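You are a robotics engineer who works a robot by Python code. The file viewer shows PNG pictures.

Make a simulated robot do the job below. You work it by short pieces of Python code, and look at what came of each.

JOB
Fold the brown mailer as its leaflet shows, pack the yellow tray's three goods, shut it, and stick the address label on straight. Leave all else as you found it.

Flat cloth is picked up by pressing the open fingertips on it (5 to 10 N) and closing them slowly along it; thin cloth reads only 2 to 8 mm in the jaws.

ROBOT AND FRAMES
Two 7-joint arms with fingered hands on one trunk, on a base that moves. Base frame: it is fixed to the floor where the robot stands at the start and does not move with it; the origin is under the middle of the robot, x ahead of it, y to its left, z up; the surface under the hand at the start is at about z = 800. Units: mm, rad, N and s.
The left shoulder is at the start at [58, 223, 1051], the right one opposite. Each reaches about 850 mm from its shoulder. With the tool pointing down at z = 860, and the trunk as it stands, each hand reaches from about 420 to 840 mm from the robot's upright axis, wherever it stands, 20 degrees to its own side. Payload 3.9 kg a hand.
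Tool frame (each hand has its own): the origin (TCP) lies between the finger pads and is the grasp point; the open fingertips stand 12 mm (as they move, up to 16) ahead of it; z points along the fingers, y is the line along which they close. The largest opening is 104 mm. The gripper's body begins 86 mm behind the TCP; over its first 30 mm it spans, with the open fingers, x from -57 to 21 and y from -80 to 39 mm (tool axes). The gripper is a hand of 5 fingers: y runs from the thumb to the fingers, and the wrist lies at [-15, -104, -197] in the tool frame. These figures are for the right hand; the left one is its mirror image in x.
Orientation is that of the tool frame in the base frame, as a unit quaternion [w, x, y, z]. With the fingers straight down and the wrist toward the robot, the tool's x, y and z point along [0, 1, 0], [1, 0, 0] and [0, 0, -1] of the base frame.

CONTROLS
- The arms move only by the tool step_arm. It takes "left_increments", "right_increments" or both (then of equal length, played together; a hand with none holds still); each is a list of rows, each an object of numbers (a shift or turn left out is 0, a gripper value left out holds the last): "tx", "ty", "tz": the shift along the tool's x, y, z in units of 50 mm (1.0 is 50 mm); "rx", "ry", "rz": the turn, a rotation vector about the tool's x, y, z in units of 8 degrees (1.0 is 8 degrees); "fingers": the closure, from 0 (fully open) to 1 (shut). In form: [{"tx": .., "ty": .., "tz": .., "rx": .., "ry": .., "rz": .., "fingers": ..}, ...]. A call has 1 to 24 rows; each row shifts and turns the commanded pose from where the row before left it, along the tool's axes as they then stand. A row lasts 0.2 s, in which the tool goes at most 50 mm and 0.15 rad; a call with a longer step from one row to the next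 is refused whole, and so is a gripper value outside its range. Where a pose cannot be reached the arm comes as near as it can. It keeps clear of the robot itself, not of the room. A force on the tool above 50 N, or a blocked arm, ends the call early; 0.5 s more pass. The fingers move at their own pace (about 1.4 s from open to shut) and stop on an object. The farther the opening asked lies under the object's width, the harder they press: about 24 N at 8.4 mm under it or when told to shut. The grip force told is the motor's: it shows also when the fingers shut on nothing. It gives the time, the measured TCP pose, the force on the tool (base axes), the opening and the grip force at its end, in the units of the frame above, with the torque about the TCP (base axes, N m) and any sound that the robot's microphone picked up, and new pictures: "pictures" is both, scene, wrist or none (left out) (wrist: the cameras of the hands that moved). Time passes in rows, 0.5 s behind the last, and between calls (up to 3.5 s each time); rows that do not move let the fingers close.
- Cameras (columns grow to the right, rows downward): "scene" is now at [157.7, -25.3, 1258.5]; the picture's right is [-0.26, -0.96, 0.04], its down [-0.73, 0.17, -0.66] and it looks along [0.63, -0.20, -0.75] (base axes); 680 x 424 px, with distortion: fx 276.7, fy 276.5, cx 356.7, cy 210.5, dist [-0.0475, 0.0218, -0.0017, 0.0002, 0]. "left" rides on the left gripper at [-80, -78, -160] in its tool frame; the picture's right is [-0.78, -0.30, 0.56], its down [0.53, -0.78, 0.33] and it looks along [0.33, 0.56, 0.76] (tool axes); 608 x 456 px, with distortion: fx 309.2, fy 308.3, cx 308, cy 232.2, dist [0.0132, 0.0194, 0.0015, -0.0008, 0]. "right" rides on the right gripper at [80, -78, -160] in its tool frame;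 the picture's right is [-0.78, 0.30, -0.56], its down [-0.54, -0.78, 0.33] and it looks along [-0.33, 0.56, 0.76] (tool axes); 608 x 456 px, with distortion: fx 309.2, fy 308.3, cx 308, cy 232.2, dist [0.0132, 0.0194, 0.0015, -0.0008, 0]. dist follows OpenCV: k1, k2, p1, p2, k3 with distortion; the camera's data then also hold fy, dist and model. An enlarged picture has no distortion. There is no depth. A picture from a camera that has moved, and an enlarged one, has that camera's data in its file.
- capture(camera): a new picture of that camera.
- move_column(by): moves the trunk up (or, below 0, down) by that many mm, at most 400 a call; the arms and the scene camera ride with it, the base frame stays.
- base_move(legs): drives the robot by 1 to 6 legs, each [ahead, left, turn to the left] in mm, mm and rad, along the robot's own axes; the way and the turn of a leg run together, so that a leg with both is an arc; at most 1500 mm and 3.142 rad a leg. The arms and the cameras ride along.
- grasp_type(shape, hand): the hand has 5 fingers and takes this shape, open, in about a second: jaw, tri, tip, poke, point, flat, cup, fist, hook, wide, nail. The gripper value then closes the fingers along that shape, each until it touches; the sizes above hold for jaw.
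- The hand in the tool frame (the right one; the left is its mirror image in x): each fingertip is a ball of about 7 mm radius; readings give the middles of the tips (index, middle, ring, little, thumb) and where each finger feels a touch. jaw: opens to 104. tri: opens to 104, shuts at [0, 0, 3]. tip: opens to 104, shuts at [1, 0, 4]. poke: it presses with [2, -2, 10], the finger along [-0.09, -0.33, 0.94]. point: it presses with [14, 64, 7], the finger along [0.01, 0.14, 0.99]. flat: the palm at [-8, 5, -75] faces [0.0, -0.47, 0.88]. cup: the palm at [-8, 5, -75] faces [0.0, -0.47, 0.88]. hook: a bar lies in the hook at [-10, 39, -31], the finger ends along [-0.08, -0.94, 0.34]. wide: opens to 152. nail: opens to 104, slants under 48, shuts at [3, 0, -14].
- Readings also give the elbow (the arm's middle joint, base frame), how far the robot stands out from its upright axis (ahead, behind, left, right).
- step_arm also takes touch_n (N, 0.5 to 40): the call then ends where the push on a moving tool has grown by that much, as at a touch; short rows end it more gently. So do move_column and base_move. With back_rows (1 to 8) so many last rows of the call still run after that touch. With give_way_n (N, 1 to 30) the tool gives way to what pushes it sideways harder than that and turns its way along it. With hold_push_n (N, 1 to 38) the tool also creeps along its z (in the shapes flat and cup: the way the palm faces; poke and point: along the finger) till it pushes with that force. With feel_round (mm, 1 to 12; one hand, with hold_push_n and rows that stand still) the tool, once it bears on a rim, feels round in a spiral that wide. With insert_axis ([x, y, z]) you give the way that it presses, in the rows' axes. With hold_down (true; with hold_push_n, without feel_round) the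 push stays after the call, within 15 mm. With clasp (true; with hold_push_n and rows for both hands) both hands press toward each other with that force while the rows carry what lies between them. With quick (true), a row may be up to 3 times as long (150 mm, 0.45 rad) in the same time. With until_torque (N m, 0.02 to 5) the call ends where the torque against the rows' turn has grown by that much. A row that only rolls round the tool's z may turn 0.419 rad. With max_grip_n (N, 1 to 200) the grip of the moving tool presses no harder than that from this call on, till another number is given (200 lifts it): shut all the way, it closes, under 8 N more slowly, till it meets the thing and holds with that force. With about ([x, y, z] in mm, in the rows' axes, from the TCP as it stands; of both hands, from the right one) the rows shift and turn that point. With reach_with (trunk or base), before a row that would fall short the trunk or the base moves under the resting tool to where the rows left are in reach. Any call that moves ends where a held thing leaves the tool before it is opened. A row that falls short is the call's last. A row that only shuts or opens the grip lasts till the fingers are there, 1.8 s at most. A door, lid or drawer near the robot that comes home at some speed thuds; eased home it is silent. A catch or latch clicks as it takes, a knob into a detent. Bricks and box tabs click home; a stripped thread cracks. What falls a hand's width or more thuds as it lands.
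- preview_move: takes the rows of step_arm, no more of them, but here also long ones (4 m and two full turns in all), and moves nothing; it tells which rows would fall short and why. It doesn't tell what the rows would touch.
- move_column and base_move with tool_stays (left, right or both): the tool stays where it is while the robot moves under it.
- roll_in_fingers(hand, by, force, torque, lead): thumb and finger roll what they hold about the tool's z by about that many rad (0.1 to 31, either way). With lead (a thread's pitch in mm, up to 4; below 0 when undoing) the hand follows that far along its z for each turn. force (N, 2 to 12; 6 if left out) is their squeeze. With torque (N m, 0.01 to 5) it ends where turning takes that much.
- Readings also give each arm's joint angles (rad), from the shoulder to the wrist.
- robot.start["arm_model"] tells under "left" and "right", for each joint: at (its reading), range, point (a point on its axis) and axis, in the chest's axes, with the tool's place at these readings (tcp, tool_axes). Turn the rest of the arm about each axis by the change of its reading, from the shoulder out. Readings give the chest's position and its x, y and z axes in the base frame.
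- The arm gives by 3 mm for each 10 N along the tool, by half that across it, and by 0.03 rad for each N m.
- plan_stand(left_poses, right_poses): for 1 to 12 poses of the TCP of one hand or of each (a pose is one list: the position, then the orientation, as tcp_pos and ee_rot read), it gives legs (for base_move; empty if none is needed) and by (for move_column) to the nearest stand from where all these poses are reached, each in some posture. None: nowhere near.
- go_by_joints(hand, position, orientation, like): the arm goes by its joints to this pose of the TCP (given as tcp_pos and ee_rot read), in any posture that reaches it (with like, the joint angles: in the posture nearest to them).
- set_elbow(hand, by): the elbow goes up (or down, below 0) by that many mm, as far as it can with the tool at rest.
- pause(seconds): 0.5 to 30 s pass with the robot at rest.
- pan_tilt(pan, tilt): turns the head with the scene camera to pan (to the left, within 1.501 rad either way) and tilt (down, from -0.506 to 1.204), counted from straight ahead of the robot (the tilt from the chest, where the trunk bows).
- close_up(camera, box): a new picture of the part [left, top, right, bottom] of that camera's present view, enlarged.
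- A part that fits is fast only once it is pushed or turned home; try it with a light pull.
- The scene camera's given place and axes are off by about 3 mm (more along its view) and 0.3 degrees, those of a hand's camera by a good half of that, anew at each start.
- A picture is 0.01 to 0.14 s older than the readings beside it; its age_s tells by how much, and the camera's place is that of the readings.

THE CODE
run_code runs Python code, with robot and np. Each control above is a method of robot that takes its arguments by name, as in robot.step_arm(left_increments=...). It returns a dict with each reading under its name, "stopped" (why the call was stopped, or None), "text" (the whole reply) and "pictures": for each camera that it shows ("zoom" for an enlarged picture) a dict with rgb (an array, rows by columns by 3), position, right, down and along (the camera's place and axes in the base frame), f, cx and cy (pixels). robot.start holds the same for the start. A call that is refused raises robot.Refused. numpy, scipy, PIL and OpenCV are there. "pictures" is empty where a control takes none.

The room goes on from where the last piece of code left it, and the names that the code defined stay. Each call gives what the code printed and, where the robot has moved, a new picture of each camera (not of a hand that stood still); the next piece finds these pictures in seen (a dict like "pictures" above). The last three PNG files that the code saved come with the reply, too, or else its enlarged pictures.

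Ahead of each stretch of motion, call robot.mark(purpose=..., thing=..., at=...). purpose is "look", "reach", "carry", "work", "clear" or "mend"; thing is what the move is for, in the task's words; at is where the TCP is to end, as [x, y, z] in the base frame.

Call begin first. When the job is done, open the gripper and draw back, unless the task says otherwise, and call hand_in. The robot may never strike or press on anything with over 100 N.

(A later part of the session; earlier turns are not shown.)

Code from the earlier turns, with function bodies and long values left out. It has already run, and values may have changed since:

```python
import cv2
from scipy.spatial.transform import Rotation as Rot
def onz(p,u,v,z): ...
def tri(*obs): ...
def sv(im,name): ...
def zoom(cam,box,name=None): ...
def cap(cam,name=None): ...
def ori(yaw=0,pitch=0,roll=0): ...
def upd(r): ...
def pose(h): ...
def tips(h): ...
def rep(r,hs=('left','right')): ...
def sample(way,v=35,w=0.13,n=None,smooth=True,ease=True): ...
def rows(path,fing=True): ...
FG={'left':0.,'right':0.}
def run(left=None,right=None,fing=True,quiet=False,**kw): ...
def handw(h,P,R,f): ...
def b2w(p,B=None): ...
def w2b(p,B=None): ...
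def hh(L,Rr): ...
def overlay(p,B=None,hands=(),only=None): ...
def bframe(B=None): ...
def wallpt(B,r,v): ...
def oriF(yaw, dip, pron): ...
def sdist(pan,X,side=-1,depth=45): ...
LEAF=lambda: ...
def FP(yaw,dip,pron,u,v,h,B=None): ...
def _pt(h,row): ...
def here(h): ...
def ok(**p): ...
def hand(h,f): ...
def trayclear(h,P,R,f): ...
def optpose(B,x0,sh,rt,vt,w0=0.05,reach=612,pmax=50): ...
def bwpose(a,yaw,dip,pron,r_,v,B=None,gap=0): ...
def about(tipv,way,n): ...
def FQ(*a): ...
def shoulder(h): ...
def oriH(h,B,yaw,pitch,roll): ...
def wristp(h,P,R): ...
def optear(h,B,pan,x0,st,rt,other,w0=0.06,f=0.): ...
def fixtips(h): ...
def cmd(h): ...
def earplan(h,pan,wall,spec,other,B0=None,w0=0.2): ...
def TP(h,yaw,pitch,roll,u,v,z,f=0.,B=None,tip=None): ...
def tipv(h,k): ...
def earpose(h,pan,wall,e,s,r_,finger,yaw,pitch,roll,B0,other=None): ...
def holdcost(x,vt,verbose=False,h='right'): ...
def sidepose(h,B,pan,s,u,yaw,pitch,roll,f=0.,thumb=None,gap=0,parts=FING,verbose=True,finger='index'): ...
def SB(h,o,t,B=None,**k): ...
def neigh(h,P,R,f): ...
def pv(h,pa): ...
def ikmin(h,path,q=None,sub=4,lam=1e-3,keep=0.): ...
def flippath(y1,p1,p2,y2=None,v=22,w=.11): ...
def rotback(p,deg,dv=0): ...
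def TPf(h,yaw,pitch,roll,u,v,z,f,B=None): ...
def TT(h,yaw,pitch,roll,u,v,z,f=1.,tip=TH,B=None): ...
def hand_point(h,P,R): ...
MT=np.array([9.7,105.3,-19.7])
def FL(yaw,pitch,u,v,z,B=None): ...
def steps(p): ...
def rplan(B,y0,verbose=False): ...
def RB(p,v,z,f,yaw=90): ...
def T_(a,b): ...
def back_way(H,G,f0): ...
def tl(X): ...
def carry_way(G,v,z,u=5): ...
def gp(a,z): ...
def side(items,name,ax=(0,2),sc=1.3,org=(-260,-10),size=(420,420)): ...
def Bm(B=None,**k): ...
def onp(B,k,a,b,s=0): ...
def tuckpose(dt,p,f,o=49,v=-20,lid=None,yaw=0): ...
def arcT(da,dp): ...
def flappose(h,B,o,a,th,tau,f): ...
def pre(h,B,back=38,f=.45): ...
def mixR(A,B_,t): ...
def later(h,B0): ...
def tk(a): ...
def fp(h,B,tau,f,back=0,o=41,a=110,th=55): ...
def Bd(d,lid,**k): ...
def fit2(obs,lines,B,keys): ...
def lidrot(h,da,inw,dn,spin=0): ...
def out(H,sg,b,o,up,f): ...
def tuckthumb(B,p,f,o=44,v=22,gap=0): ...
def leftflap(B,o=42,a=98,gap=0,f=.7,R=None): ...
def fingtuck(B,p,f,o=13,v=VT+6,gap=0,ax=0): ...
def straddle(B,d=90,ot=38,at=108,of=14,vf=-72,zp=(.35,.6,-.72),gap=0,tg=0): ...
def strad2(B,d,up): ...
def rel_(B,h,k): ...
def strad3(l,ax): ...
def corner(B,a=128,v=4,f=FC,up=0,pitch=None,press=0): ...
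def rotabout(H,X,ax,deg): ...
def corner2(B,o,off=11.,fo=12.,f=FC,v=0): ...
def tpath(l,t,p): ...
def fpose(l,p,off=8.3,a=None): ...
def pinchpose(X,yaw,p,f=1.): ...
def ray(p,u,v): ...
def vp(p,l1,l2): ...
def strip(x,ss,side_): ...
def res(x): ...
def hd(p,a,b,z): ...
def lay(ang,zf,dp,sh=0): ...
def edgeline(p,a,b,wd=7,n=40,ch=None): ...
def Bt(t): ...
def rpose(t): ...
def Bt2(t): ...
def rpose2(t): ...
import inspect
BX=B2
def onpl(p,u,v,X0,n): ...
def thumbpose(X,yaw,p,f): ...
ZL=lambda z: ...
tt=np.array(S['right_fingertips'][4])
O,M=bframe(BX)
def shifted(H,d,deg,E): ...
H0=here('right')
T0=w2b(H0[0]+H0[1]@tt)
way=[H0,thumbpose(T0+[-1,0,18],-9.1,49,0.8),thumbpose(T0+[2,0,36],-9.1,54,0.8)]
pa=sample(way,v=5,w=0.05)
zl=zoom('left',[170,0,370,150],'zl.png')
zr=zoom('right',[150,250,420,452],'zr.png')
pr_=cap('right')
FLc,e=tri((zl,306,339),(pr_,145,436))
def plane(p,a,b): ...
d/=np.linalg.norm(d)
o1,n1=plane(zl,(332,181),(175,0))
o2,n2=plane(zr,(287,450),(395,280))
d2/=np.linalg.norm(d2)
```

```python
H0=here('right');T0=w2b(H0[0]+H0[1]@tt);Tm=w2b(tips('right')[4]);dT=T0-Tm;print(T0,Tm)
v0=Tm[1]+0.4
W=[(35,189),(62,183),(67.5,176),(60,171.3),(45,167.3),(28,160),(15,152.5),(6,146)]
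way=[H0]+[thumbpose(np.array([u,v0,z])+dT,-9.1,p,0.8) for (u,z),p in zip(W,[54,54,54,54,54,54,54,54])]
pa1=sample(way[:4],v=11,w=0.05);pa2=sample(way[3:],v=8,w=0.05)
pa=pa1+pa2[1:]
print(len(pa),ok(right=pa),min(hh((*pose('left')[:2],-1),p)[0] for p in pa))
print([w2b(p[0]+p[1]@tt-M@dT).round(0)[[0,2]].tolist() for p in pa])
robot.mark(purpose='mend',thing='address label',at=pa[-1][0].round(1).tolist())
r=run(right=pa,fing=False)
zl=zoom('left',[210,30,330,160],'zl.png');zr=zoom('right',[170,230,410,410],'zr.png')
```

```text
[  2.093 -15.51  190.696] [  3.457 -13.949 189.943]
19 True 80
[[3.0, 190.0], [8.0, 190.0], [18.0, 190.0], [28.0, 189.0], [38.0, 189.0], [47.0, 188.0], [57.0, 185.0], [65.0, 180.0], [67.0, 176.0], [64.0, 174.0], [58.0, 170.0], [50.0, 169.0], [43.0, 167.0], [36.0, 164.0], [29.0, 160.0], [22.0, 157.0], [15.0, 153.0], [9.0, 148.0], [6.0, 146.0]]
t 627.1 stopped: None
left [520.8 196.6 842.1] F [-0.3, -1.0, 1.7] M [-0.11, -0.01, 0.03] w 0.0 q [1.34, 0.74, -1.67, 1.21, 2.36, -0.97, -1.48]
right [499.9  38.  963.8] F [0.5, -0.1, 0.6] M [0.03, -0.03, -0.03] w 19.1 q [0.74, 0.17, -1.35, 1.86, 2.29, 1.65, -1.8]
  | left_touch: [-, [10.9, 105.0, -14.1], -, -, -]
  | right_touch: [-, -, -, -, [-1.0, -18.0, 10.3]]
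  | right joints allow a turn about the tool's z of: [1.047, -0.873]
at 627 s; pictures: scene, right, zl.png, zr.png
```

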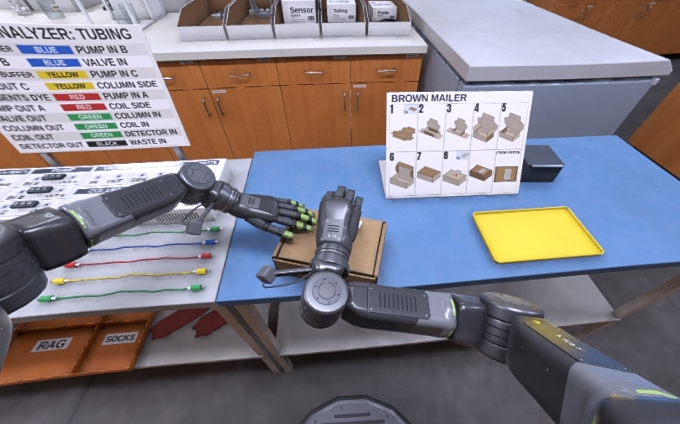

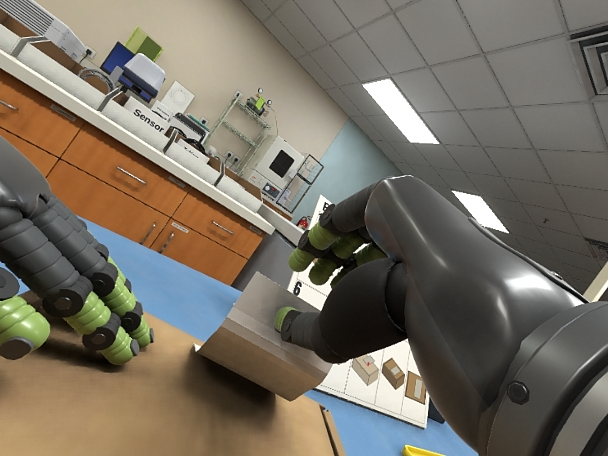

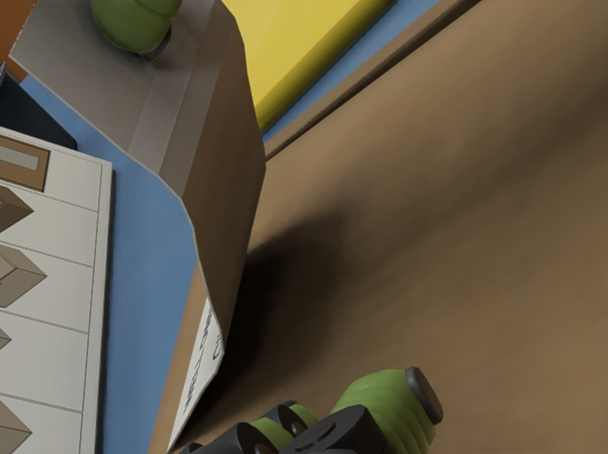

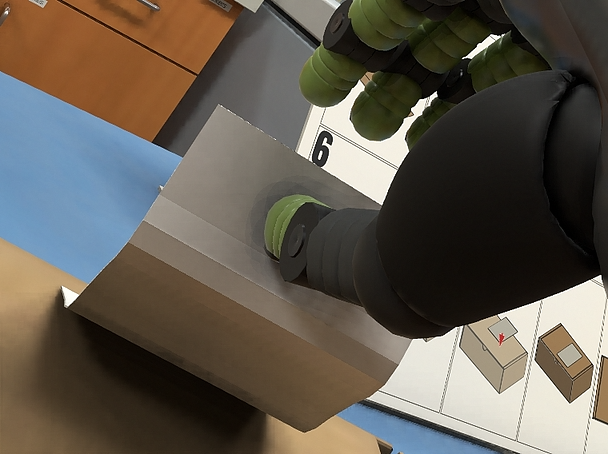

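```python
zz=zoom('left',[215,100,295,175],'zl.png')
for a,b in [((10,57),(219,104)),((222,358),(66,308)),((168,455),(61,288))]:
    X,e=tri((zl,*a),(zr,*b));print(w2b(X).round(1),round(e,1))
print(w2b(tips('right')).round(1))
```

```text
[ 16.9  17.2 157.7] 0.1
[34.8 16.7 88.2] 0.1
[69.  15.6 74.9] 0.2
[[ 28.8  -4.5 175.4]
 [ 30.5 -22.2 175.4]
 [ 29.3 -39.7 178. ]
 [ 21.4 -54.2 186.3]
 [  7.1 -13.6 143.7]]
at 627 s; pictures: zl.png
```

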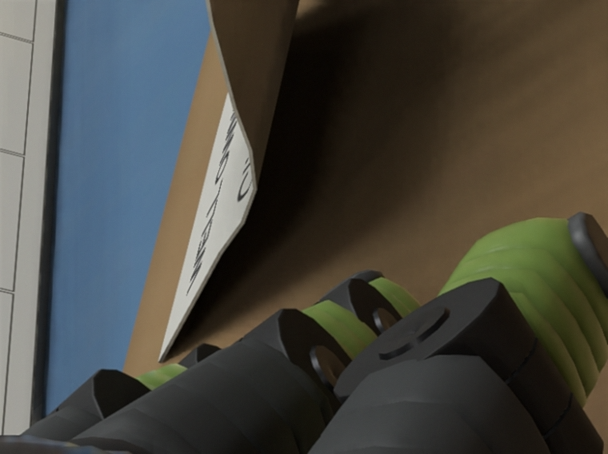

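```python
def edge2(p,a,b,wd=6,n=40,pol=1,ch=2):
    from scipy.ndimage import map_coordinates as mc
    im=cv2.GaussianBlur(np.asarray(p['rgb']).astype(float)[...,ch],(0,0),1.2);a,b=np.array(a,float),np.array(b,float);d=(b-a)/np.linalg.norm(b-a);nn=np.array([-d[1],d[0]]);ts=np.linspace(-wd,wd,8*wd+1);pts=[]
    for s in np.linspace(0,1,n):
        q=a+(b-a)*s+ts[:,None]*nn;g=np.clip(pol*np.gradient(mc(im,[q[:,1],q[:,0]],order=1)),0,None)**4
        pts.append(a+(b-a)*s+(g*ts).sum()/(g.sum()+1e-12)*nn)
    pts=np.array(pts);c=pts.mean(0);u=np.linalg.svd(pts-c)[2][0];u*=np.sign(u@d);return c+u*((a-c)@u),c+u*((b-c)@u),np.abs((pts-c)@[-u[1],u[0]]).max()
A,B_,e=edge2(zz,(161,345),(226,100),pol=1);print('far',round(e,2),hd(zz,A,B_,ZL(75.3)))
A,B_,e=edge2(zz,(126,360),(208,40),pol=-1);print('back',round(e,2),hd(zz,A,B_,ZL(74.7)))
print(w2b(np.ravel(onz(zz,159,360,ZL(75.3)))))
```

```text
far 0.25 (array([69.5, 11.4, 75.3]), array([ 68.1, -47.1,  75.3]), np.float64(-1.4))
back 0.07 (array([79.7,  7.5, 74.7]), array([ 79. , -74.2,  74.7]), np.float64(-0.5))
[69.351 14.705 75.3  ]
at 627 s; pictures: none, as the robot has not moved
```

```python
H0=here('right');E=b2w([68.8,-22.3,75.3])
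pa=sample([H0,shifted(H0,[-9.3,2.2,0],0.9,E)],v=3,w=0.05)
print(len(pa),ok(right=pa))
robot.mark(purpose='carry',thing='address label',at=pa[-1][0].round(1).tolist())
r=run(right=pa,fing=False)
zz=zoom('left',[215,100,295,175],'zl.png');zr=zoom('right',[170,230,410,410],'zr.png')
print(w2b(tips('right')).round(1))
```

```text
6 True
t 628.6 stopped: None
left [520.7 196.7 842.5] F [-0.1, -0.3, 0.9] M [-0.13, -0.03, -0.02] w 0.0 q [1.34, 0.74, -1.67, 1.21, 2.36, -0.97, -1.48]
right [489.7  42.3 963.8] F [-0.2, 0.0, 0.2] M [-0.01, 0.02, 0.01] w 21.4 q [0.73, 0.17, -1.36, 1.88, 2.28, 1.66, -1.81]
  | left_touch: [-, [11.0, 105.2, -13.2], -, -, -]
  | right_touch: [-, -, -, -, [-0.4, -16.7, 8.8]]
  | right joints allow a turn about the tool's z of: [1.047, -0.873]
[[ 17.7  -2.7 175.4]
 [ 19.6 -20.4 175.4]
 [ 18.5 -37.9 178.1]
 [ 10.8 -52.5 186.3]
 [ -5.2 -12.  144. ]]
at 629 s; pictures: scene, right, zl.png, zr.png
```

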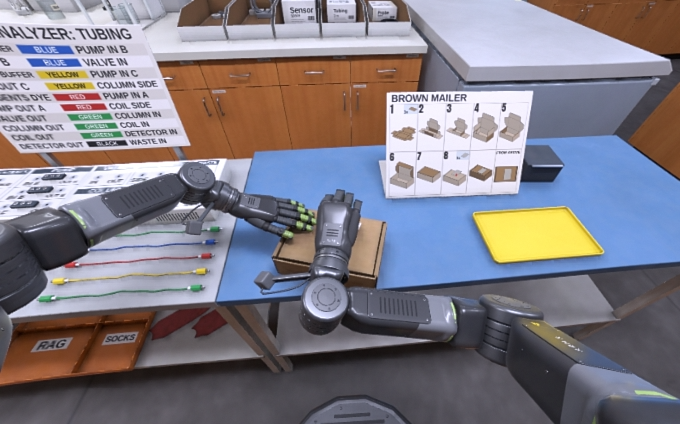

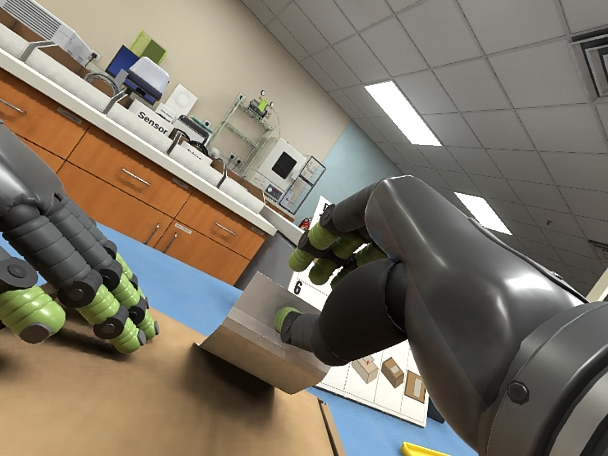

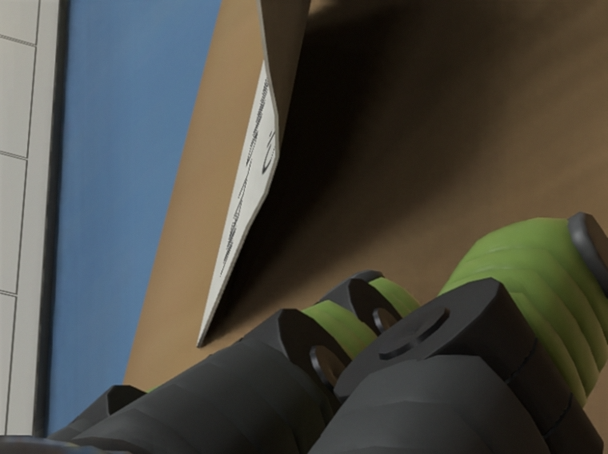

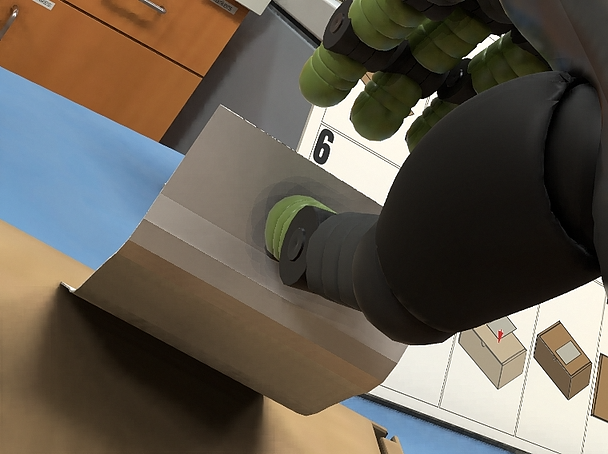

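```python
A,B_,e=edge2(zz,(199,335),(262,70),pol=1);print('far',round(e,2),hd(zz,A,B_,ZL(75.3)))
A,B_,e=edge2(zz,(130,360),(214,20),pol=-1);print('back',round(e,2),hd(zz,A,B_,ZL(74.7)))
print(w2b(np.ravel(onz(zz,197,346,ZL(75.3)))))
for a,b in [((197,346),(59,283)),((278,165),(76,296))]:
    X,e=tri((zz,*a),(zr,*b));print(w2b(X).round(1),round(e,1))
zs=zoom('scene',[320,215,390,260],'s.png')
```

```text
far 0.53 (array([61.3, 13.9, 75.3]), array([ 60.5, -49.7,  75.3]), np.float64(-0.8))
back 0.09 (array([79.6,  7. , 74.7]), array([ 78.9, -80.9,  74.7]), np.float64(-0.5))
[61.035 16.495 75.3  ]
[61.5 16.1 75.4] 0.3
[29.8 14.6 90.2] 0.6
at 629 s; pictures: s.png
```

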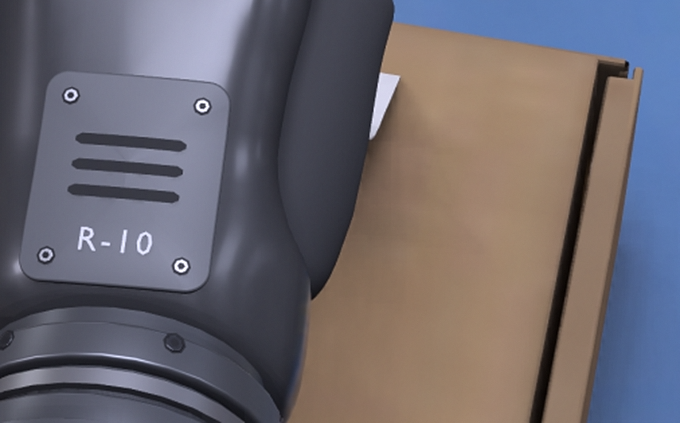

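```python
H0=here('right');T0=w2b(H0[0]+H0[1]@tt);Tm=np.array([-4.3,-12.2,144]);dT=T0-Tm;print(T0)
yawR=-8.2
wayR=[H0]+[thumbpose(np.array([u,-12.2,z])+dT,yawR,p,0.8) for u,z,p in [(-9,134,55),(-14,123,56.5),(-18,113,58)]]
L0=here('left');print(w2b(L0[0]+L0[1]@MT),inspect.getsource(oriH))
for y in (70,76,82,86,90):
    print(y,np.degrees(Rot.from_matrix(L0[1].T@FL(y,8,0,0,0)[1]).magnitude()).round(1))
Lp=FL(86,8,47,-12,80)
X,r_,nm=handw('left',Lp[0],Lp[1],-1)
for k in ['index','middle','ring','little','thumb']:
    i=np.where(nm==k)[0];print(k,w2b(X[i[-1]]).round(0),w2b(X[i[0]]).round(0))
print(hh((Lp[0],Lp[1],-1),wayR[-1]))
X,r_,nm=handw('right',*wayR[-1]);q=w2b(X);m=q[:,0]>-90;print((q[m,2]-r_[m]).min(), ok(right=sample(wayR,v=6)))
```

```text
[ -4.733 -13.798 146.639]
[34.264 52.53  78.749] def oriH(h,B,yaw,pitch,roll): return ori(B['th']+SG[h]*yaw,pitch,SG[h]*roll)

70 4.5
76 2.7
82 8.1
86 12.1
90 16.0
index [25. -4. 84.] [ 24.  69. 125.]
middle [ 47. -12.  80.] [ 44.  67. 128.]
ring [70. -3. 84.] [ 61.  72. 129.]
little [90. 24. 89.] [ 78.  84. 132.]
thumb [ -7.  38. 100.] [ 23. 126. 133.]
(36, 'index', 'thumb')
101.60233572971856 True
at 629 s; pictures: scene
```

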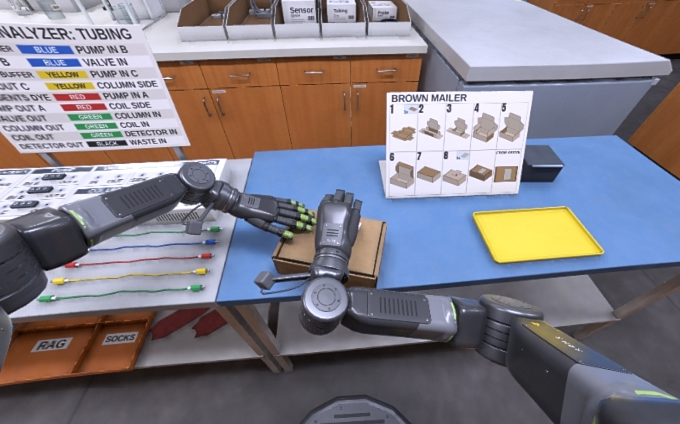

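```python
pa=sample(wayR,v=6,w=0.05)
robot.mark(purpose='carry',thing='address label',at=pa[-1][0].round(1).tolist())
r=run(right=pa,fing=False)
zz=zoom('left',[215,70,335,175],'zl.png');zr=zoom('right',[170,230,410,410],'zr.png')
print(w2b(tips('right')).round(1))
```

```text
t 630.3 stopped: None
left [520.7 196.6 842.2] F [0.0, -0.5, 1.4] M [-0.11, -0.03, 0.01] w 0.0 q [1.34, 0.74, -1.67, 1.21, 2.36, -0.97, -1.48]
right [474.3  44.1 935.6] F [-0.7, 0.2, 0.8] M [0.05, -0.02, 0.02] w 21.6 q [0.68, 0.18, -1.46, 1.82, 2.15, 1.66, -1.7]
  | left_touch: [-, [10.9, 105.6, -13.9], -, -, -]
  | right_touch: [-, -, -, -, [-2.6, -19.1, 10.2]]
  | right joints allow a turn about the tool's z of: [0.873, -1.222]
[[  1.5  -4.9 148.2]
 [  3.4 -22.6 148.1]
 [  2.1 -40.1 150.5]
 [ -6.2 -54.8 158.1]
 [-19.2 -13.8 115.1]]
at 630 s; pictures: scene, right, zl.png, zr.png
```

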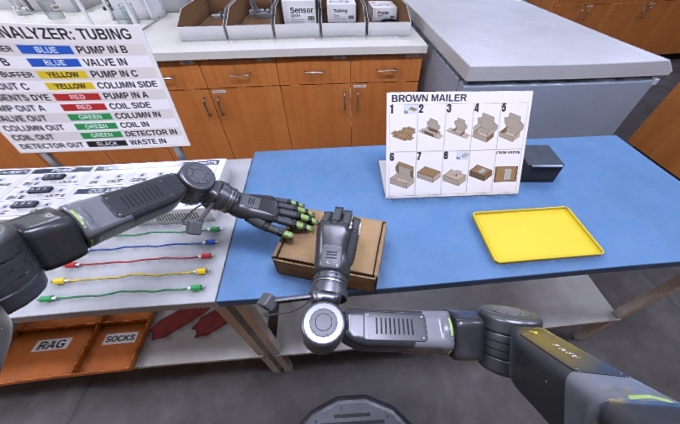

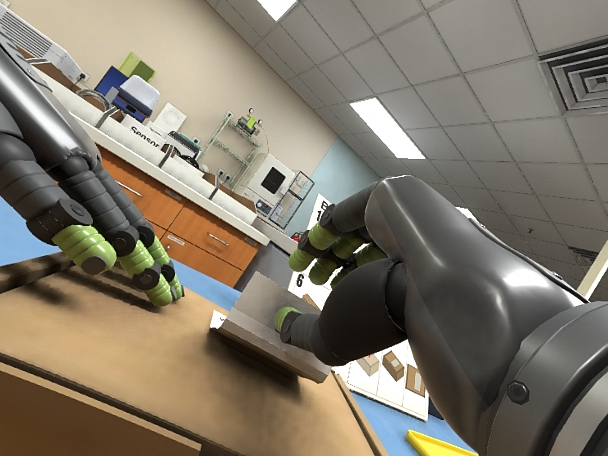

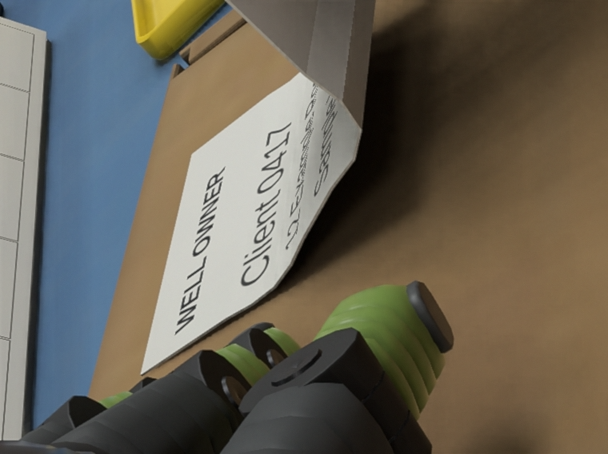

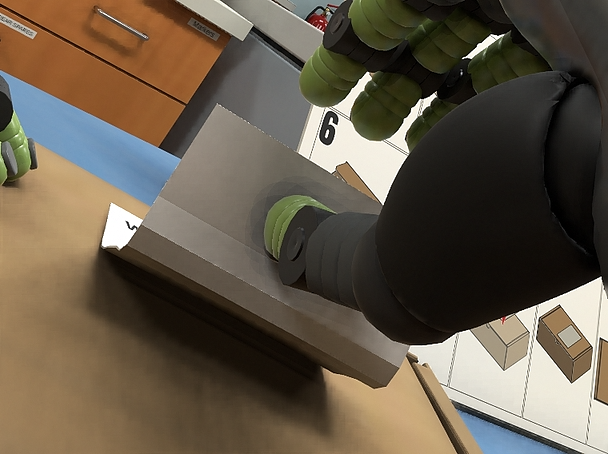

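```python
A,B_,e=edge2(zz,(143,362),(189,163),pol=1);print('far',round(e,2),hd(zz,A,B_,ZL(75.3)))
A,B_,e=edge2(zz,(90,390),(168,90),pol=-1);print('back',round(e,2),hd(zz,A,B_,ZL(74.7)))
for q in [(141,374),(191,154),(273,287),(298,73)]: print(w2b(np.ravel(onz(zz,*q,ZL(75.3)))).round(1))
for a,b in [((141,374),(109,203)),((273,287),(101,246)),((357,145),(136,226))]:
    X,e=tri((zz,*a),(zr,*b));print(w2b(X).round(1),round(e,1))
```

```text
far 0.03 (array([61. , 12.3, 75.3]), array([ 60.2, -55.3,  75.3]), np.float64(-0.7))
back 0.18 (array([79.7,  8.2, 74.7]), array([  78.7, -104.2,   74.7]), np.float64(-0.5))
[60.6 16.2 75.3]
[ 60.2 -58.8  75.3]
[23.5 16.3 75.3]
[ 25.9 -58.4  75.3]
[60.5 16.4 74.9] 0.5
[23.5 16.2 74.9] 0.3
[-9.2 17.3 91.7] 2.5
at 630 s; pictures: none, as the robot has not moved
```

```python
L0=here('left')
wayL=[L0,FL(75,8,36,48,90),FL(78,8,45,15,95),FL(80,8,47,-12,92),FL(80,8,47,-16,85),FL(80,8,47,-16,79.5)]
pa=sample(wayL[:5],v=16,w=0.06)+sample(wayL[4:],v=3,ease=False)[1:]
print(len(pa),ok(left=pa),min(hh((p[0],p[1],-1),here('right'))[0] for p in pa))
X,r_,nm=handw('left',pa[-1][0],pa[-1][1],-1)
for k in ['index','middle','ring','thumb']:
    i=np.where(nm==k)[0];print(k,w2b(X[i[-1]]).round(0))
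print(wristp('left',pa[-1][0],pa[-1][1]))
```

```text
10 True 29
index [ 24. -10.  84.]
middle [ 47. -16.  80.]
ring [69. -5. 83.]
thumb [-12.  28. 100.]
[ 552.089  258.221 1026.446]
at 630 s; pictures: scene
```

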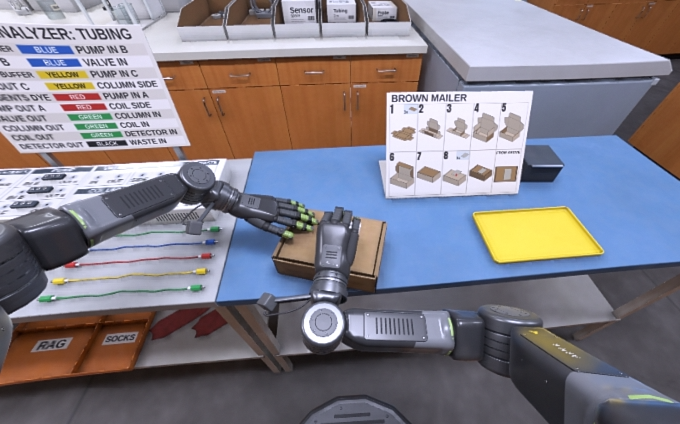

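```python
wayL=[L0,FL(76,8,36,48,90),FL(82,8,45,15,95),FL(85,8,46,-11,92),FL(85,8,46,-15,85),FL(85,8,46,-15,78.5)]
pa=sample(wayL[:5],v=16,w=0.06)+sample(wayL[4:],v=3,ease=False)[1:]
assert ok(left=pa)
robot.mark(purpose='work',thing='address label',at=pa[-1][0].round(1).tolist())
r=run(left=pa,fing=False)
if not r['stopped']:
    r=upd(robot.step_arm(left_increments=[{'tx':0.}]*5,hold_push_n=14,hold_down=True));rep(r)
print(w2b(tips('left')).round(1))
```

```text
t 633.5 stopped: None
left [536.5 129.9 845.5] F [0.1, 0.5, 1.4] M [-0.19, 0.01, 0.01] w 0.0 q [1.36, 0.5, -1.67, 1.01, 2.34, -1.11, -1.53]
right [474.5  44.5 935.7] F [-0.9, 0.1, -0.5] M [-0.03, 0.01, -0.01] w 20.6 q [0.68, 0.18, -1.46, 1.81, 2.15, 1.66, -1.7]
  | left_touch: [-, [10.9, 106.3, -15.3], -, -, -]
  | right_touch: [-, -, -, -, [-3.0, -17.2, 9.2]]
  | left joints allow a turn about the tool's z of: [0.698, -0.873]
t 635.1 stopped: None
left [537.5 132.1 837.7] F [0.2, -1.7, 8.9] M [-0.94, 0.04, 0.02] w 96.1 q [1.33, 0.5, -1.65, 0.98, 2.35, -1.12, -1.58]
right [474.1  44.5 935.9] F [0.2, 1.2, 0.5] M [-0.02, 0.03, 0.0] w 23.3 q [0.68, 0.17, -1.46, 1.81, 2.15, 1.66, -1.7]
  | left_mean force: [-0.14, -1.09, 6.61]
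  | left_still pressing with: 14
  | left_touch: [[-12.1, 95.9, -21.0], [10.7, 109.0, -18.4], [33.2, 99.3, -20.8], -, -]
  | right_mean force: [-0.24, -0.41, -0.01]
  | right_touch: [-, -, -, -, [0.2, -16.4, 8.9]]
  | left joints allow a turn about the tool's z of: [0.698, -1.047]
[[ 24.9  -4.2  79.2]
 [ 47.7 -15.   79.3]
 [ 69.8  -3.3  80.1]
 [ 89.6  24.1  85.8]
 [ -6.7  37.   92.7]]
at 635 s; pictures: scene, left
```

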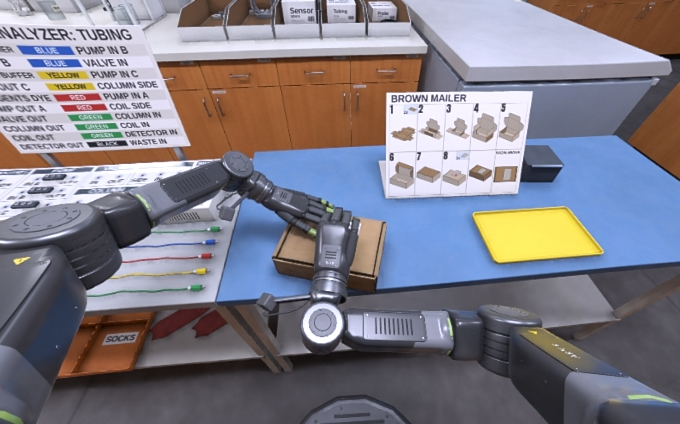

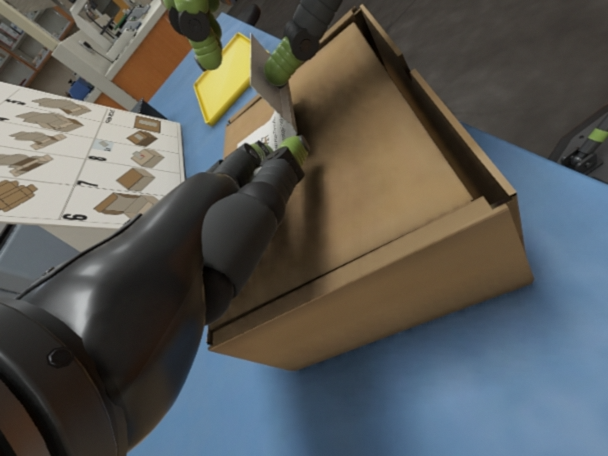

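```python
r=upd(robot.pause(seconds=0.5));rep(r);print(w2b(tips('left')).round(1))
zl=zoom('left',[200,0,540,255],'zl.png');zr=zoom('right',[130,230,410,440],'zr.png');zs=zoom('scene',[260,190,400,300],'s.png')
```

```text
t 635.7 stopped: None
left [537.1 131.7 838.1] F [0.1, -3.3, 11.5] M [-1.09, 0.08, -0.03] w 96.1 q [1.33, 0.5, -1.64, 0.98, 2.36, -1.12, -1.58]
right [473.9  44.4 936. ] F [0.1, 1.9, -0.9] M [0.03, 0.01, -0.02] w 22.1 q [0.68, 0.17, -1.46, 1.81, 2.15, 1.66, -1.7]
  | left_mean force: [-0.22, -1.96, 10.97]
  | left_still pressing with: 14
  | left_touch: [[-12.5, 94.5, -19.8], [9.9, 107.6, -17.8], [33.2, 96.6, -19.5], -, -]
  | right_mean force: [0.29, 0.91, -0.52]
  | right_touch: [-, -, -, -, [0.1, -16.8, 8.7]]
[[ 24.1  -3.9  79. ]
 [ 48.5 -13.4  78.3]
 [ 69.6  -1.6  79.2]
 [ 88.8  23.7  87. ]
 [ -7.5  37.   93.2]]
at 636 s; pictures: scene, left, zl.png, zr.png, s.png
```

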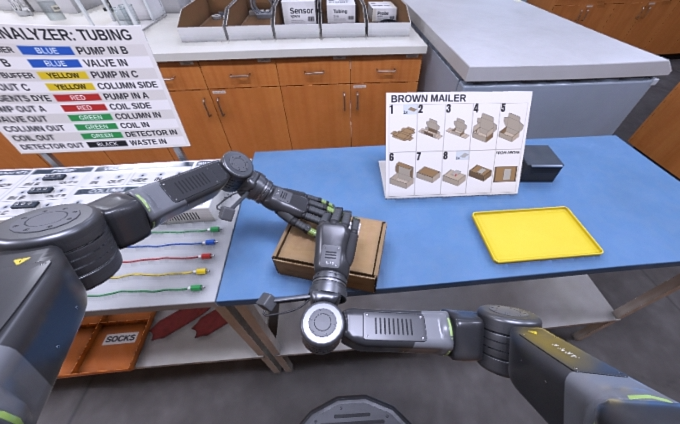

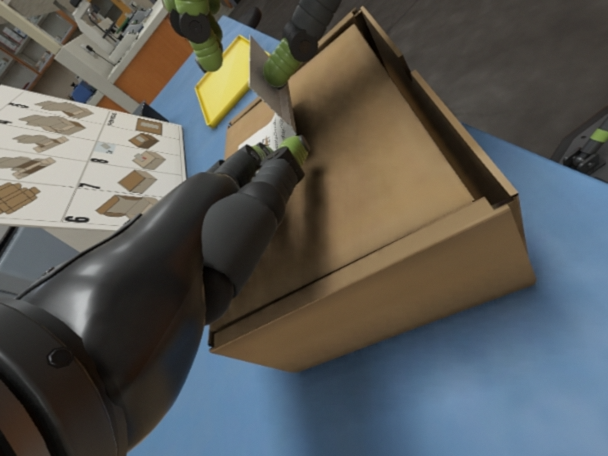

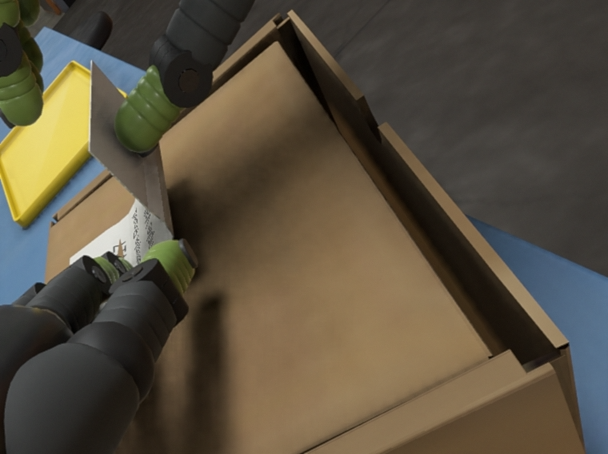

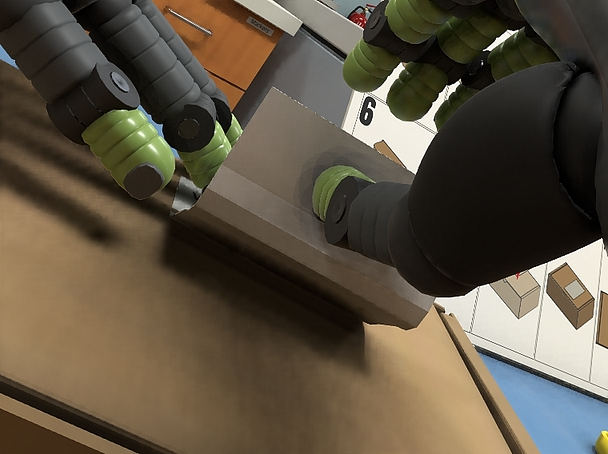

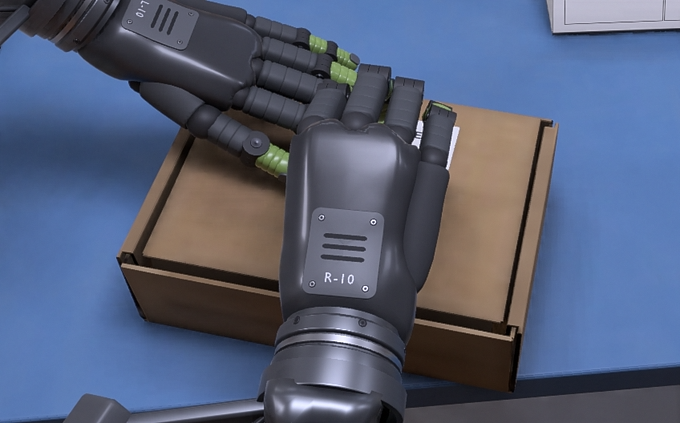

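```python
H0=here('right');T0=w2b(H0[0]+H0[1]@tt);Tm=w2b(tips('right')[4]);print(T0,Tm)
wayR=[H0]+[thumbpose(np.array([u,-13.2,z]),yawR,p,0.8) for u,z,p in [(-32,105,52),(-41,96.5,45),(-46,94,41),(-54,94,40),(-66,95,40)]]
pa=sample(wayR[:3],v=5,w=0.05,ease=False)+sample(wayR[2:],v=2.5,w=0.04,ease=False)[1:]
print(len(pa),ok(right=pa),min(hh((*pose('left')[:2],-1),p)[0] for p in pa))
for p in pa[::3]:
    X,r_,nm=handw('right',*p);q=w2b(X);m=q[:,0]>-100;print((q[m,2]-r_[m]).min().round(0),end=' ')
```

```text
[-18.518 -13.575 115.615] [-19.198 -12.61  117.682]
18 True 34
102.0 94.0 88.0 87.0 87.0 88.0
at 636 s; pictures: scene
```

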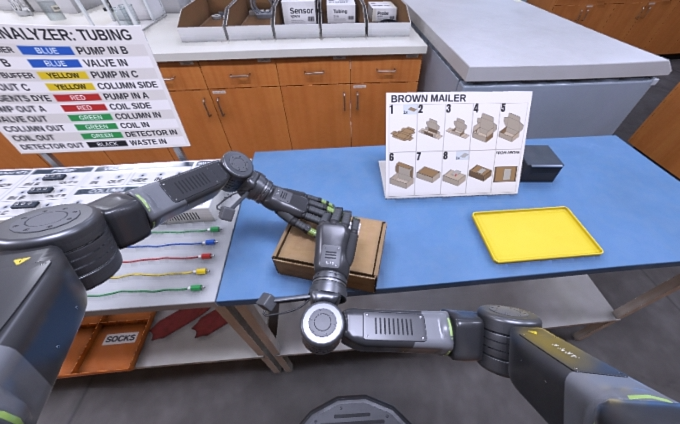

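```python
robot.mark(purpose='clear',thing='address label',at=pa[-1][0].round(1).tolist())
r=run(right=pa,fing=False,touch_n=8)
print(w2b(tips('right')).round(1));print(w2b(tips('left')).round(1))
zl=zoom('left',[200,0,540,255],'zl.png');zr=zoom('right',[130,200,410,410],'zr.png')
```

```text
t 640.4 stopped: None
left [535.9 132.2 839.6] F [-0.5, -3.0, 14.1] M [-1.25, 0.08, -0.02] w 0.1 q [1.33, 0.5, -1.64, 0.98, 2.36, -1.12, -1.59]
right [436.3  55.9 907.6] F [-0.4, -0.2, 0.8] M [-0.02, 0.01, -0.02] w 20.7 q [0.62, 0.12, -1.37, 1.92, 2.38, 1.75, -1.84]
  | left_still pressing with: 14
  | left_touch: [-, [11.0, 105.9, -16.2], -, -, -]
  | right joints allow a turn about the tool's z of: [0.698, -0.873]
[[-35.   -2.5 115.7]
 [-33.  -20.2 115.6]
 [-33.4 -37.6 118.9]
 [-39.  -52.  129. ]
 [-63.4 -13.4  92.6]]
[[ 22.7  -2.8  81. ]
 [ 46.9 -13.   78.4]
 [ 68.1  -1.1  81.5]
 [ 87.3  24.3  89.2]
 [ -8.9  37.6  95. ]]
at 640 s; pictures: scene, right, left, zl.png, zr.png
```

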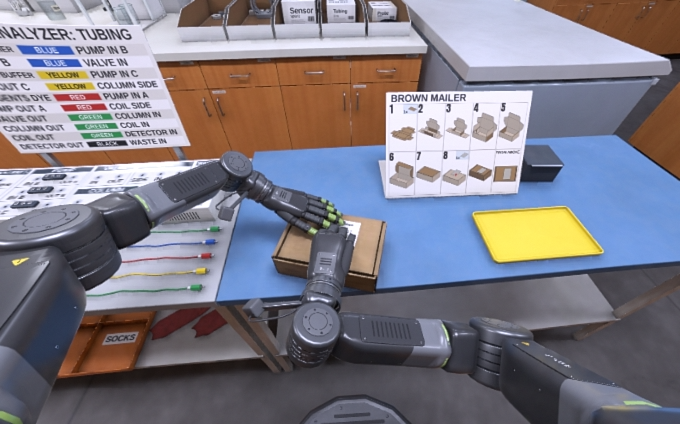

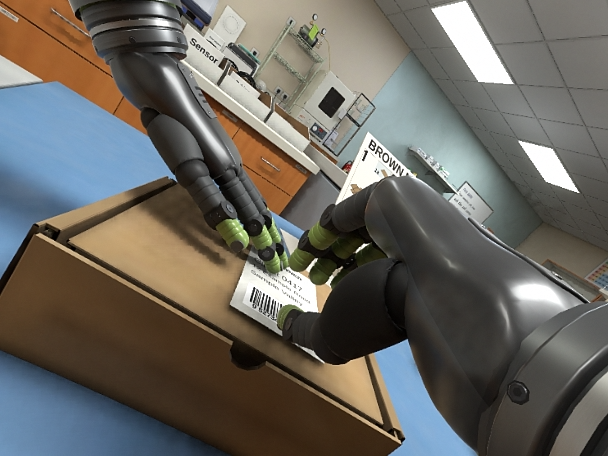

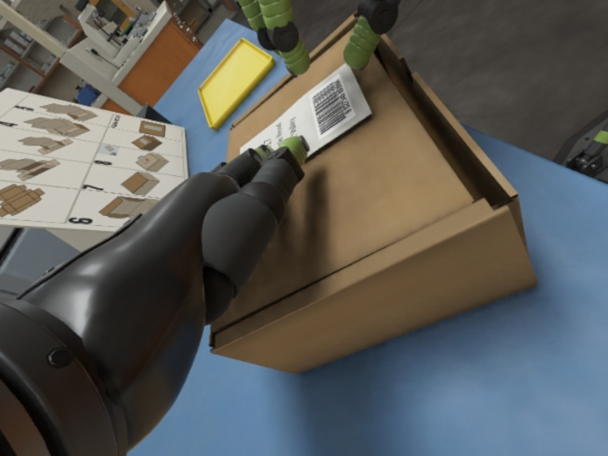

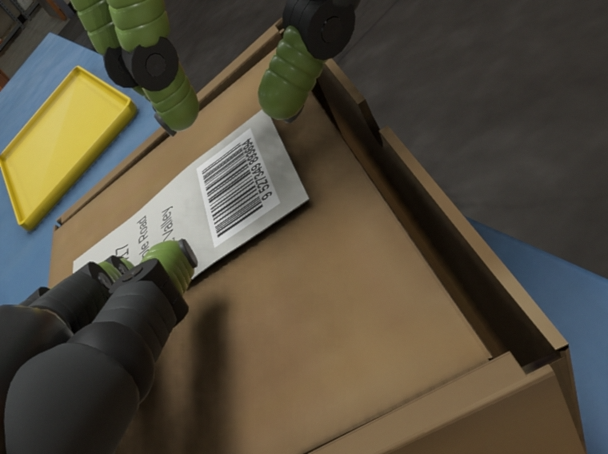

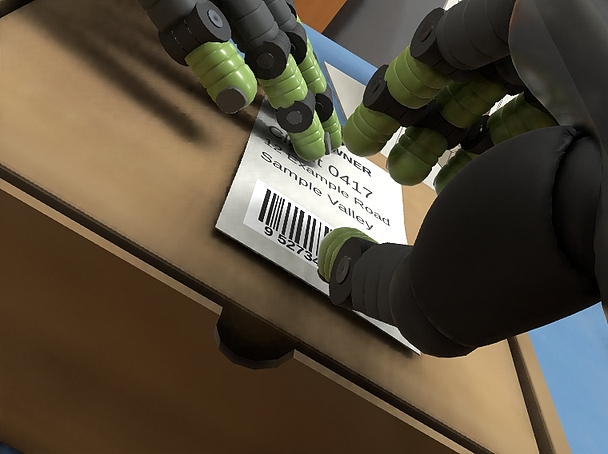

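```python
for a,b in [((309,199),(216,227)),((261,110),(421,353))]:
    X,e=tri((zl,*a),(zr,*b));print(w2b(X).round(1),round(e,1))
zs=zoom('scene',[260,190,400,300],'s.png')
pr_=cap('right');pl=cap('left')
sv(np.hstack([overlay(pl,BX,only=['lid','front','back','floor']),overlay(pr_,BX,only=['lid','front','back','floor'])]),'o.png')
```

```text
[-53.2  18.8  75.1] 0.4
[-52.7 -56.9  74.6] 0.1
at 640 s; pictures: s.png, o.png
```

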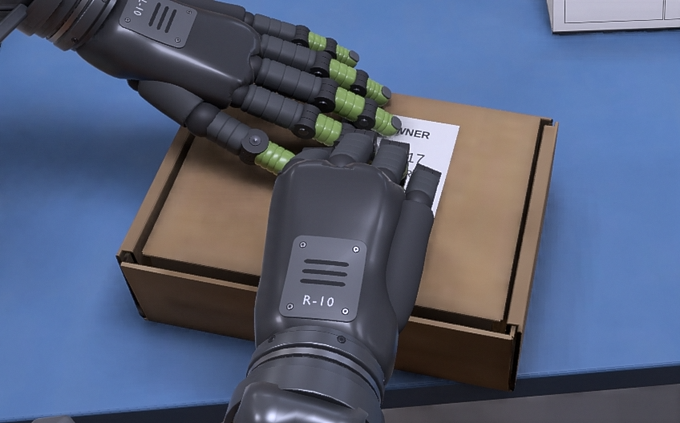

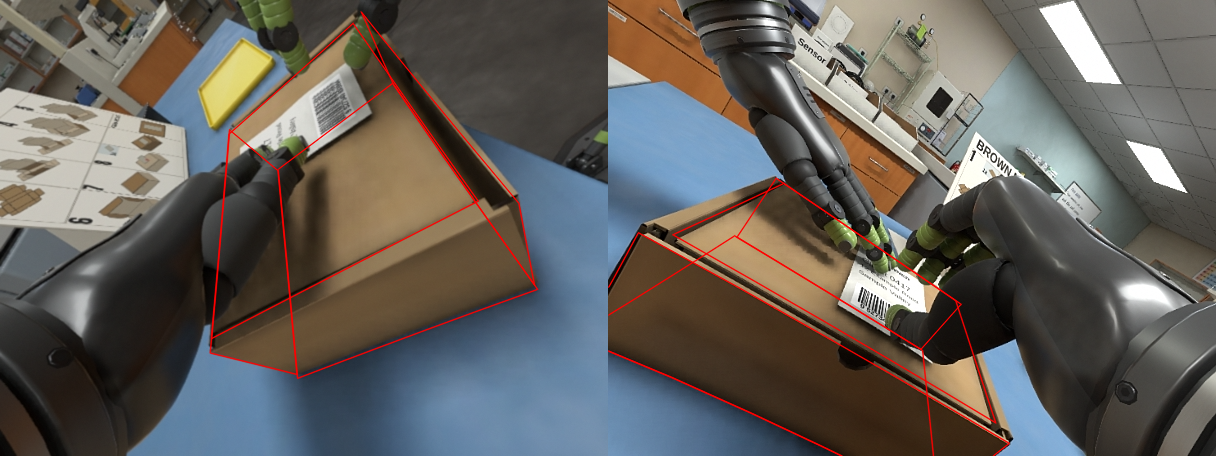

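```python
BX=dict(BX);BX['c']=BX['c']+M[:2,1]*2.0   # box crept 2 mm to the left
O,M=bframe(BX)
H0=here('right');L0=here('left');print(w2b(L0[0]+L0[1]@MT))
Rend=(np.array([405.,-140,965]),ori(20,35,0),0.)
wayR=[H0,(H0[0]+[-14,-25,22],ori(-4,40,0),0.7),(np.array([410.,-60,950]),ori(8,37,0),0.3),Rend]
F=lambda u,v,z:FL(88,16,u,v,z)
wayL=[L0,FL(85,10,46,-15,86),F(37,-21,90),F(27,-26,86),F(27,-26,81)]
paR=sample(wayR,v=30,w=0.1);n=len(paR)-1;paL=sample(wayL,v=10,w=0.05,n=n)
print(n,ok(left=paL,right=paR),[hh((a[0],a[1],-1),b)[0] for a,b in zip(paL,paR)])
for uv in [(27,-26),(27,-50),(-21,-50),(-21,-26),(-21,-1),(27,-1)]:
    p=F(*uv,72);X,r_,nm=handw('left',p[0],p[1],-1);q=w2b(X)
    m=~np.isin(nm,['index','middle','ring'])
    print(uv,ok(left=[L0,p]),(q[m,2]-r_[m]).min().round(0),hh((p[0],p[1],-1),Rend),wristp('left',p[0],p[1]).round(0),[w2b(X[np.where(nm==k)[0][-1]]).round(0).tolist() for k in('index','ring','thumb')])
```

```text
[ 45.58  -11.72   65.043]
right hand would fall short: row 8 (row 8: joint 4, 5 at its end (1 is at the shoulder); short by 25.0 mm and 0.07 rad; the last pose is in reach with the trunk moved by 50.0 mm; with reach_with the robot looks for a place from which the rows are in reach)
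9 False [45, 55, 75, 85, 97, 112, 130, 145, 164, 177]
(27, -26) True 69.0 (182, 'middle', 'index') [567. 268. 985.] [[5.0, -16.0, 75.0], [50.0, -17.0, 74.0], [-26.0, 28.0, 84.0]]
(27, -50) True 69.0 (165, 'middle', 'index') [561. 244. 985.] [[5.0, -40.0, 75.0], [50.0, -41.0, 74.0], [-26.0, 4.0, 84.0]]
(-21, -50) True 69.0 (166, 'middle', 'index') [514. 256. 985.] [[-43.0, -40.0, 75.0], [2.0, -41.0, 74.0], [-74.0, 4.0, 84.0]]
(-21, -26) True 69.0 (183, 'middle', 'index') [520. 280. 985.] [[-43.0, -16.0, 75.0], [2.0, -17.0, 74.0], [-74.0, 28.0, 84.0]]
(-21, -1) True 69.0 (203, 'middle', 'index') [526. 304. 985.] [[-43.0, 9.0, 75.0], [2.0, 8.0, 74.0], [-74.0, 53.0, 84.0]]
(27, -1) True 69.0 (202, 'middle', 'index') [573. 292. 985.] [[5.0, 9.0, 75.0], [50.0, 8.0, 74.0], [-26.0, 53.0, 84.0]]
at 640 s; pictures: scene
```

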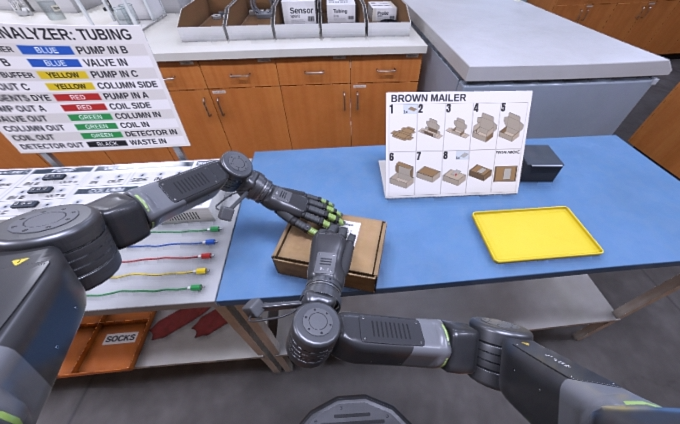

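```python
p=F(-21,-50,72);X,r_,nm=handw('left',p[0],p[1],-1);q=w2b(X)
for k in set(nm):
    m=nm==k;i=np.argmin(q[m,2]-r_[m]);print(k,q[m][i].round(0),r_[m][i].round(0))
Rend=(np.array([440.,-170,975]),ori(5,35,0),0.)
wayR=[H0,(H0[0]+[-8,-25,24],ori(-6,40,0),0.7),(np.array([430.,-70,960]),ori(0,37,0),0.3),Rend]
paR=sample(wayR,v=30,w=0.1);n=len(paR)-1;paL=sample(wayL,v=10,w=0.05,n=n)
print(n,ok(left=paL,right=paR),[hh((a[0],a[1],-1),b)[0] for a,b in zip(paL,paR)])
print([w2b(p[0]+p[1]@MT).round(0).tolist() for p in paL])
```

```text
thumb [-74.   4.  84.] 7.0
middle [-21. -50.  72.] 7.0
index [-43. -40.  75.] 7.0
palm [-42.  43. 110.] 12.0
cam [-118.  162.  156.] 22.0
wrist [-22. 138. 136.] 29.0
little [ 23. -15.  76.] 7.0
ring [  2. -41.  74.] 7.0
right hand would fall short: row 9, 10 (row 9: joint 4, 5 at its end (1 is at the shoulder); short by 18.0 mm and 0.035 rad; another posture of the arm reaches the last pose; with reach_with the robot looks for a place from which the rows are in reach)
10 False [45, 55, 75, 85, 98, 116, 133, 152, 172, 196, 209]
[[46.0, -12.0, 65.0], [46.0, -12.0, 69.0], [46.0, -13.0, 76.0], [46.0, -14.0, 84.0], [45.0, -16.0, 88.0], [43.0, -18.0, 89.0], [40.0, -20.0, 89.0], [36.0, -21.0, 90.0], [31.0, -24.0, 88.0], [27.0, -26.0, 84.0], [27.0, -26.0, 81.0]]
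at 640 s; pictures: scene
```

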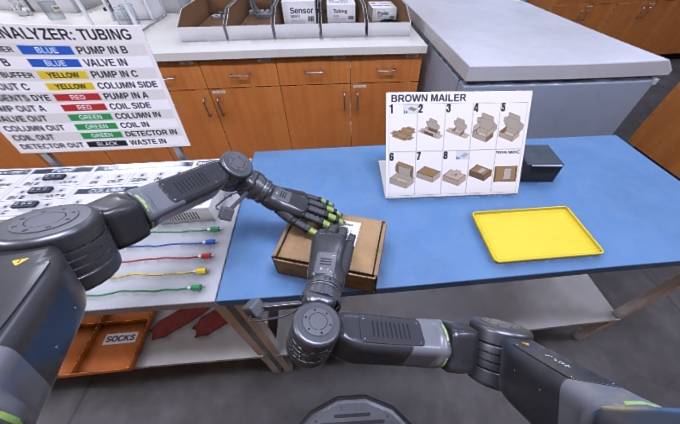

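```python
Rend=(np.array([480.,-190,985]),ori(5,28,0),0.)
wayR=[H0,(H0[0]+[-6,-25,24],ori(-6,40,0),0.7),(np.array([445.,-70,962]),ori(0,34,0),0.35),Rend]
paR=sample(wayR,v=30,w=0.1);n=len(paR)-1;paL=sample(wayL,v=10,w=0.05,n=n)
ex=sample([F(27,-26,81),F(27,-26,66)],v=5,ease=False)[1:];ex+=[ex[-1]]*2
paL2=paL+ex;paR2=paR+[paR[-1]]*len(ex)
g=ok(left=paL2,right=paR2);print(len(paL2),g,min(hh((a[0],a[1],-1),b)[0] for a,b in zip(paL2,paR2)))
if g:
    robot.mark(purpose='work',thing='address label',at=paL2[-1][0].round(1).tolist())
    r=upd(robot.step_arm(left_increments=rows(paL2,False),right_increments=rows(paR2,True)));FG['right']=0.;rep(r)
    print(w2b(tips('left')).round(1))
    zs=zoom('scene',[260,190,400,300],'s.png');zl=zoom('left',[200,0,540,255],'zl.png')
```

```text
right hand would fall short: row 7, 8, 9, 10 (row 7: joint 5, 7 at its end (1 is at the shoulder); short by 11.0 mm and 0.017 rad; another posture of the arm reaches the last pose; with reach_with the robot looks for a place from which the rows are in reach)
17 False 45
at 640 s; pictures: scene
```

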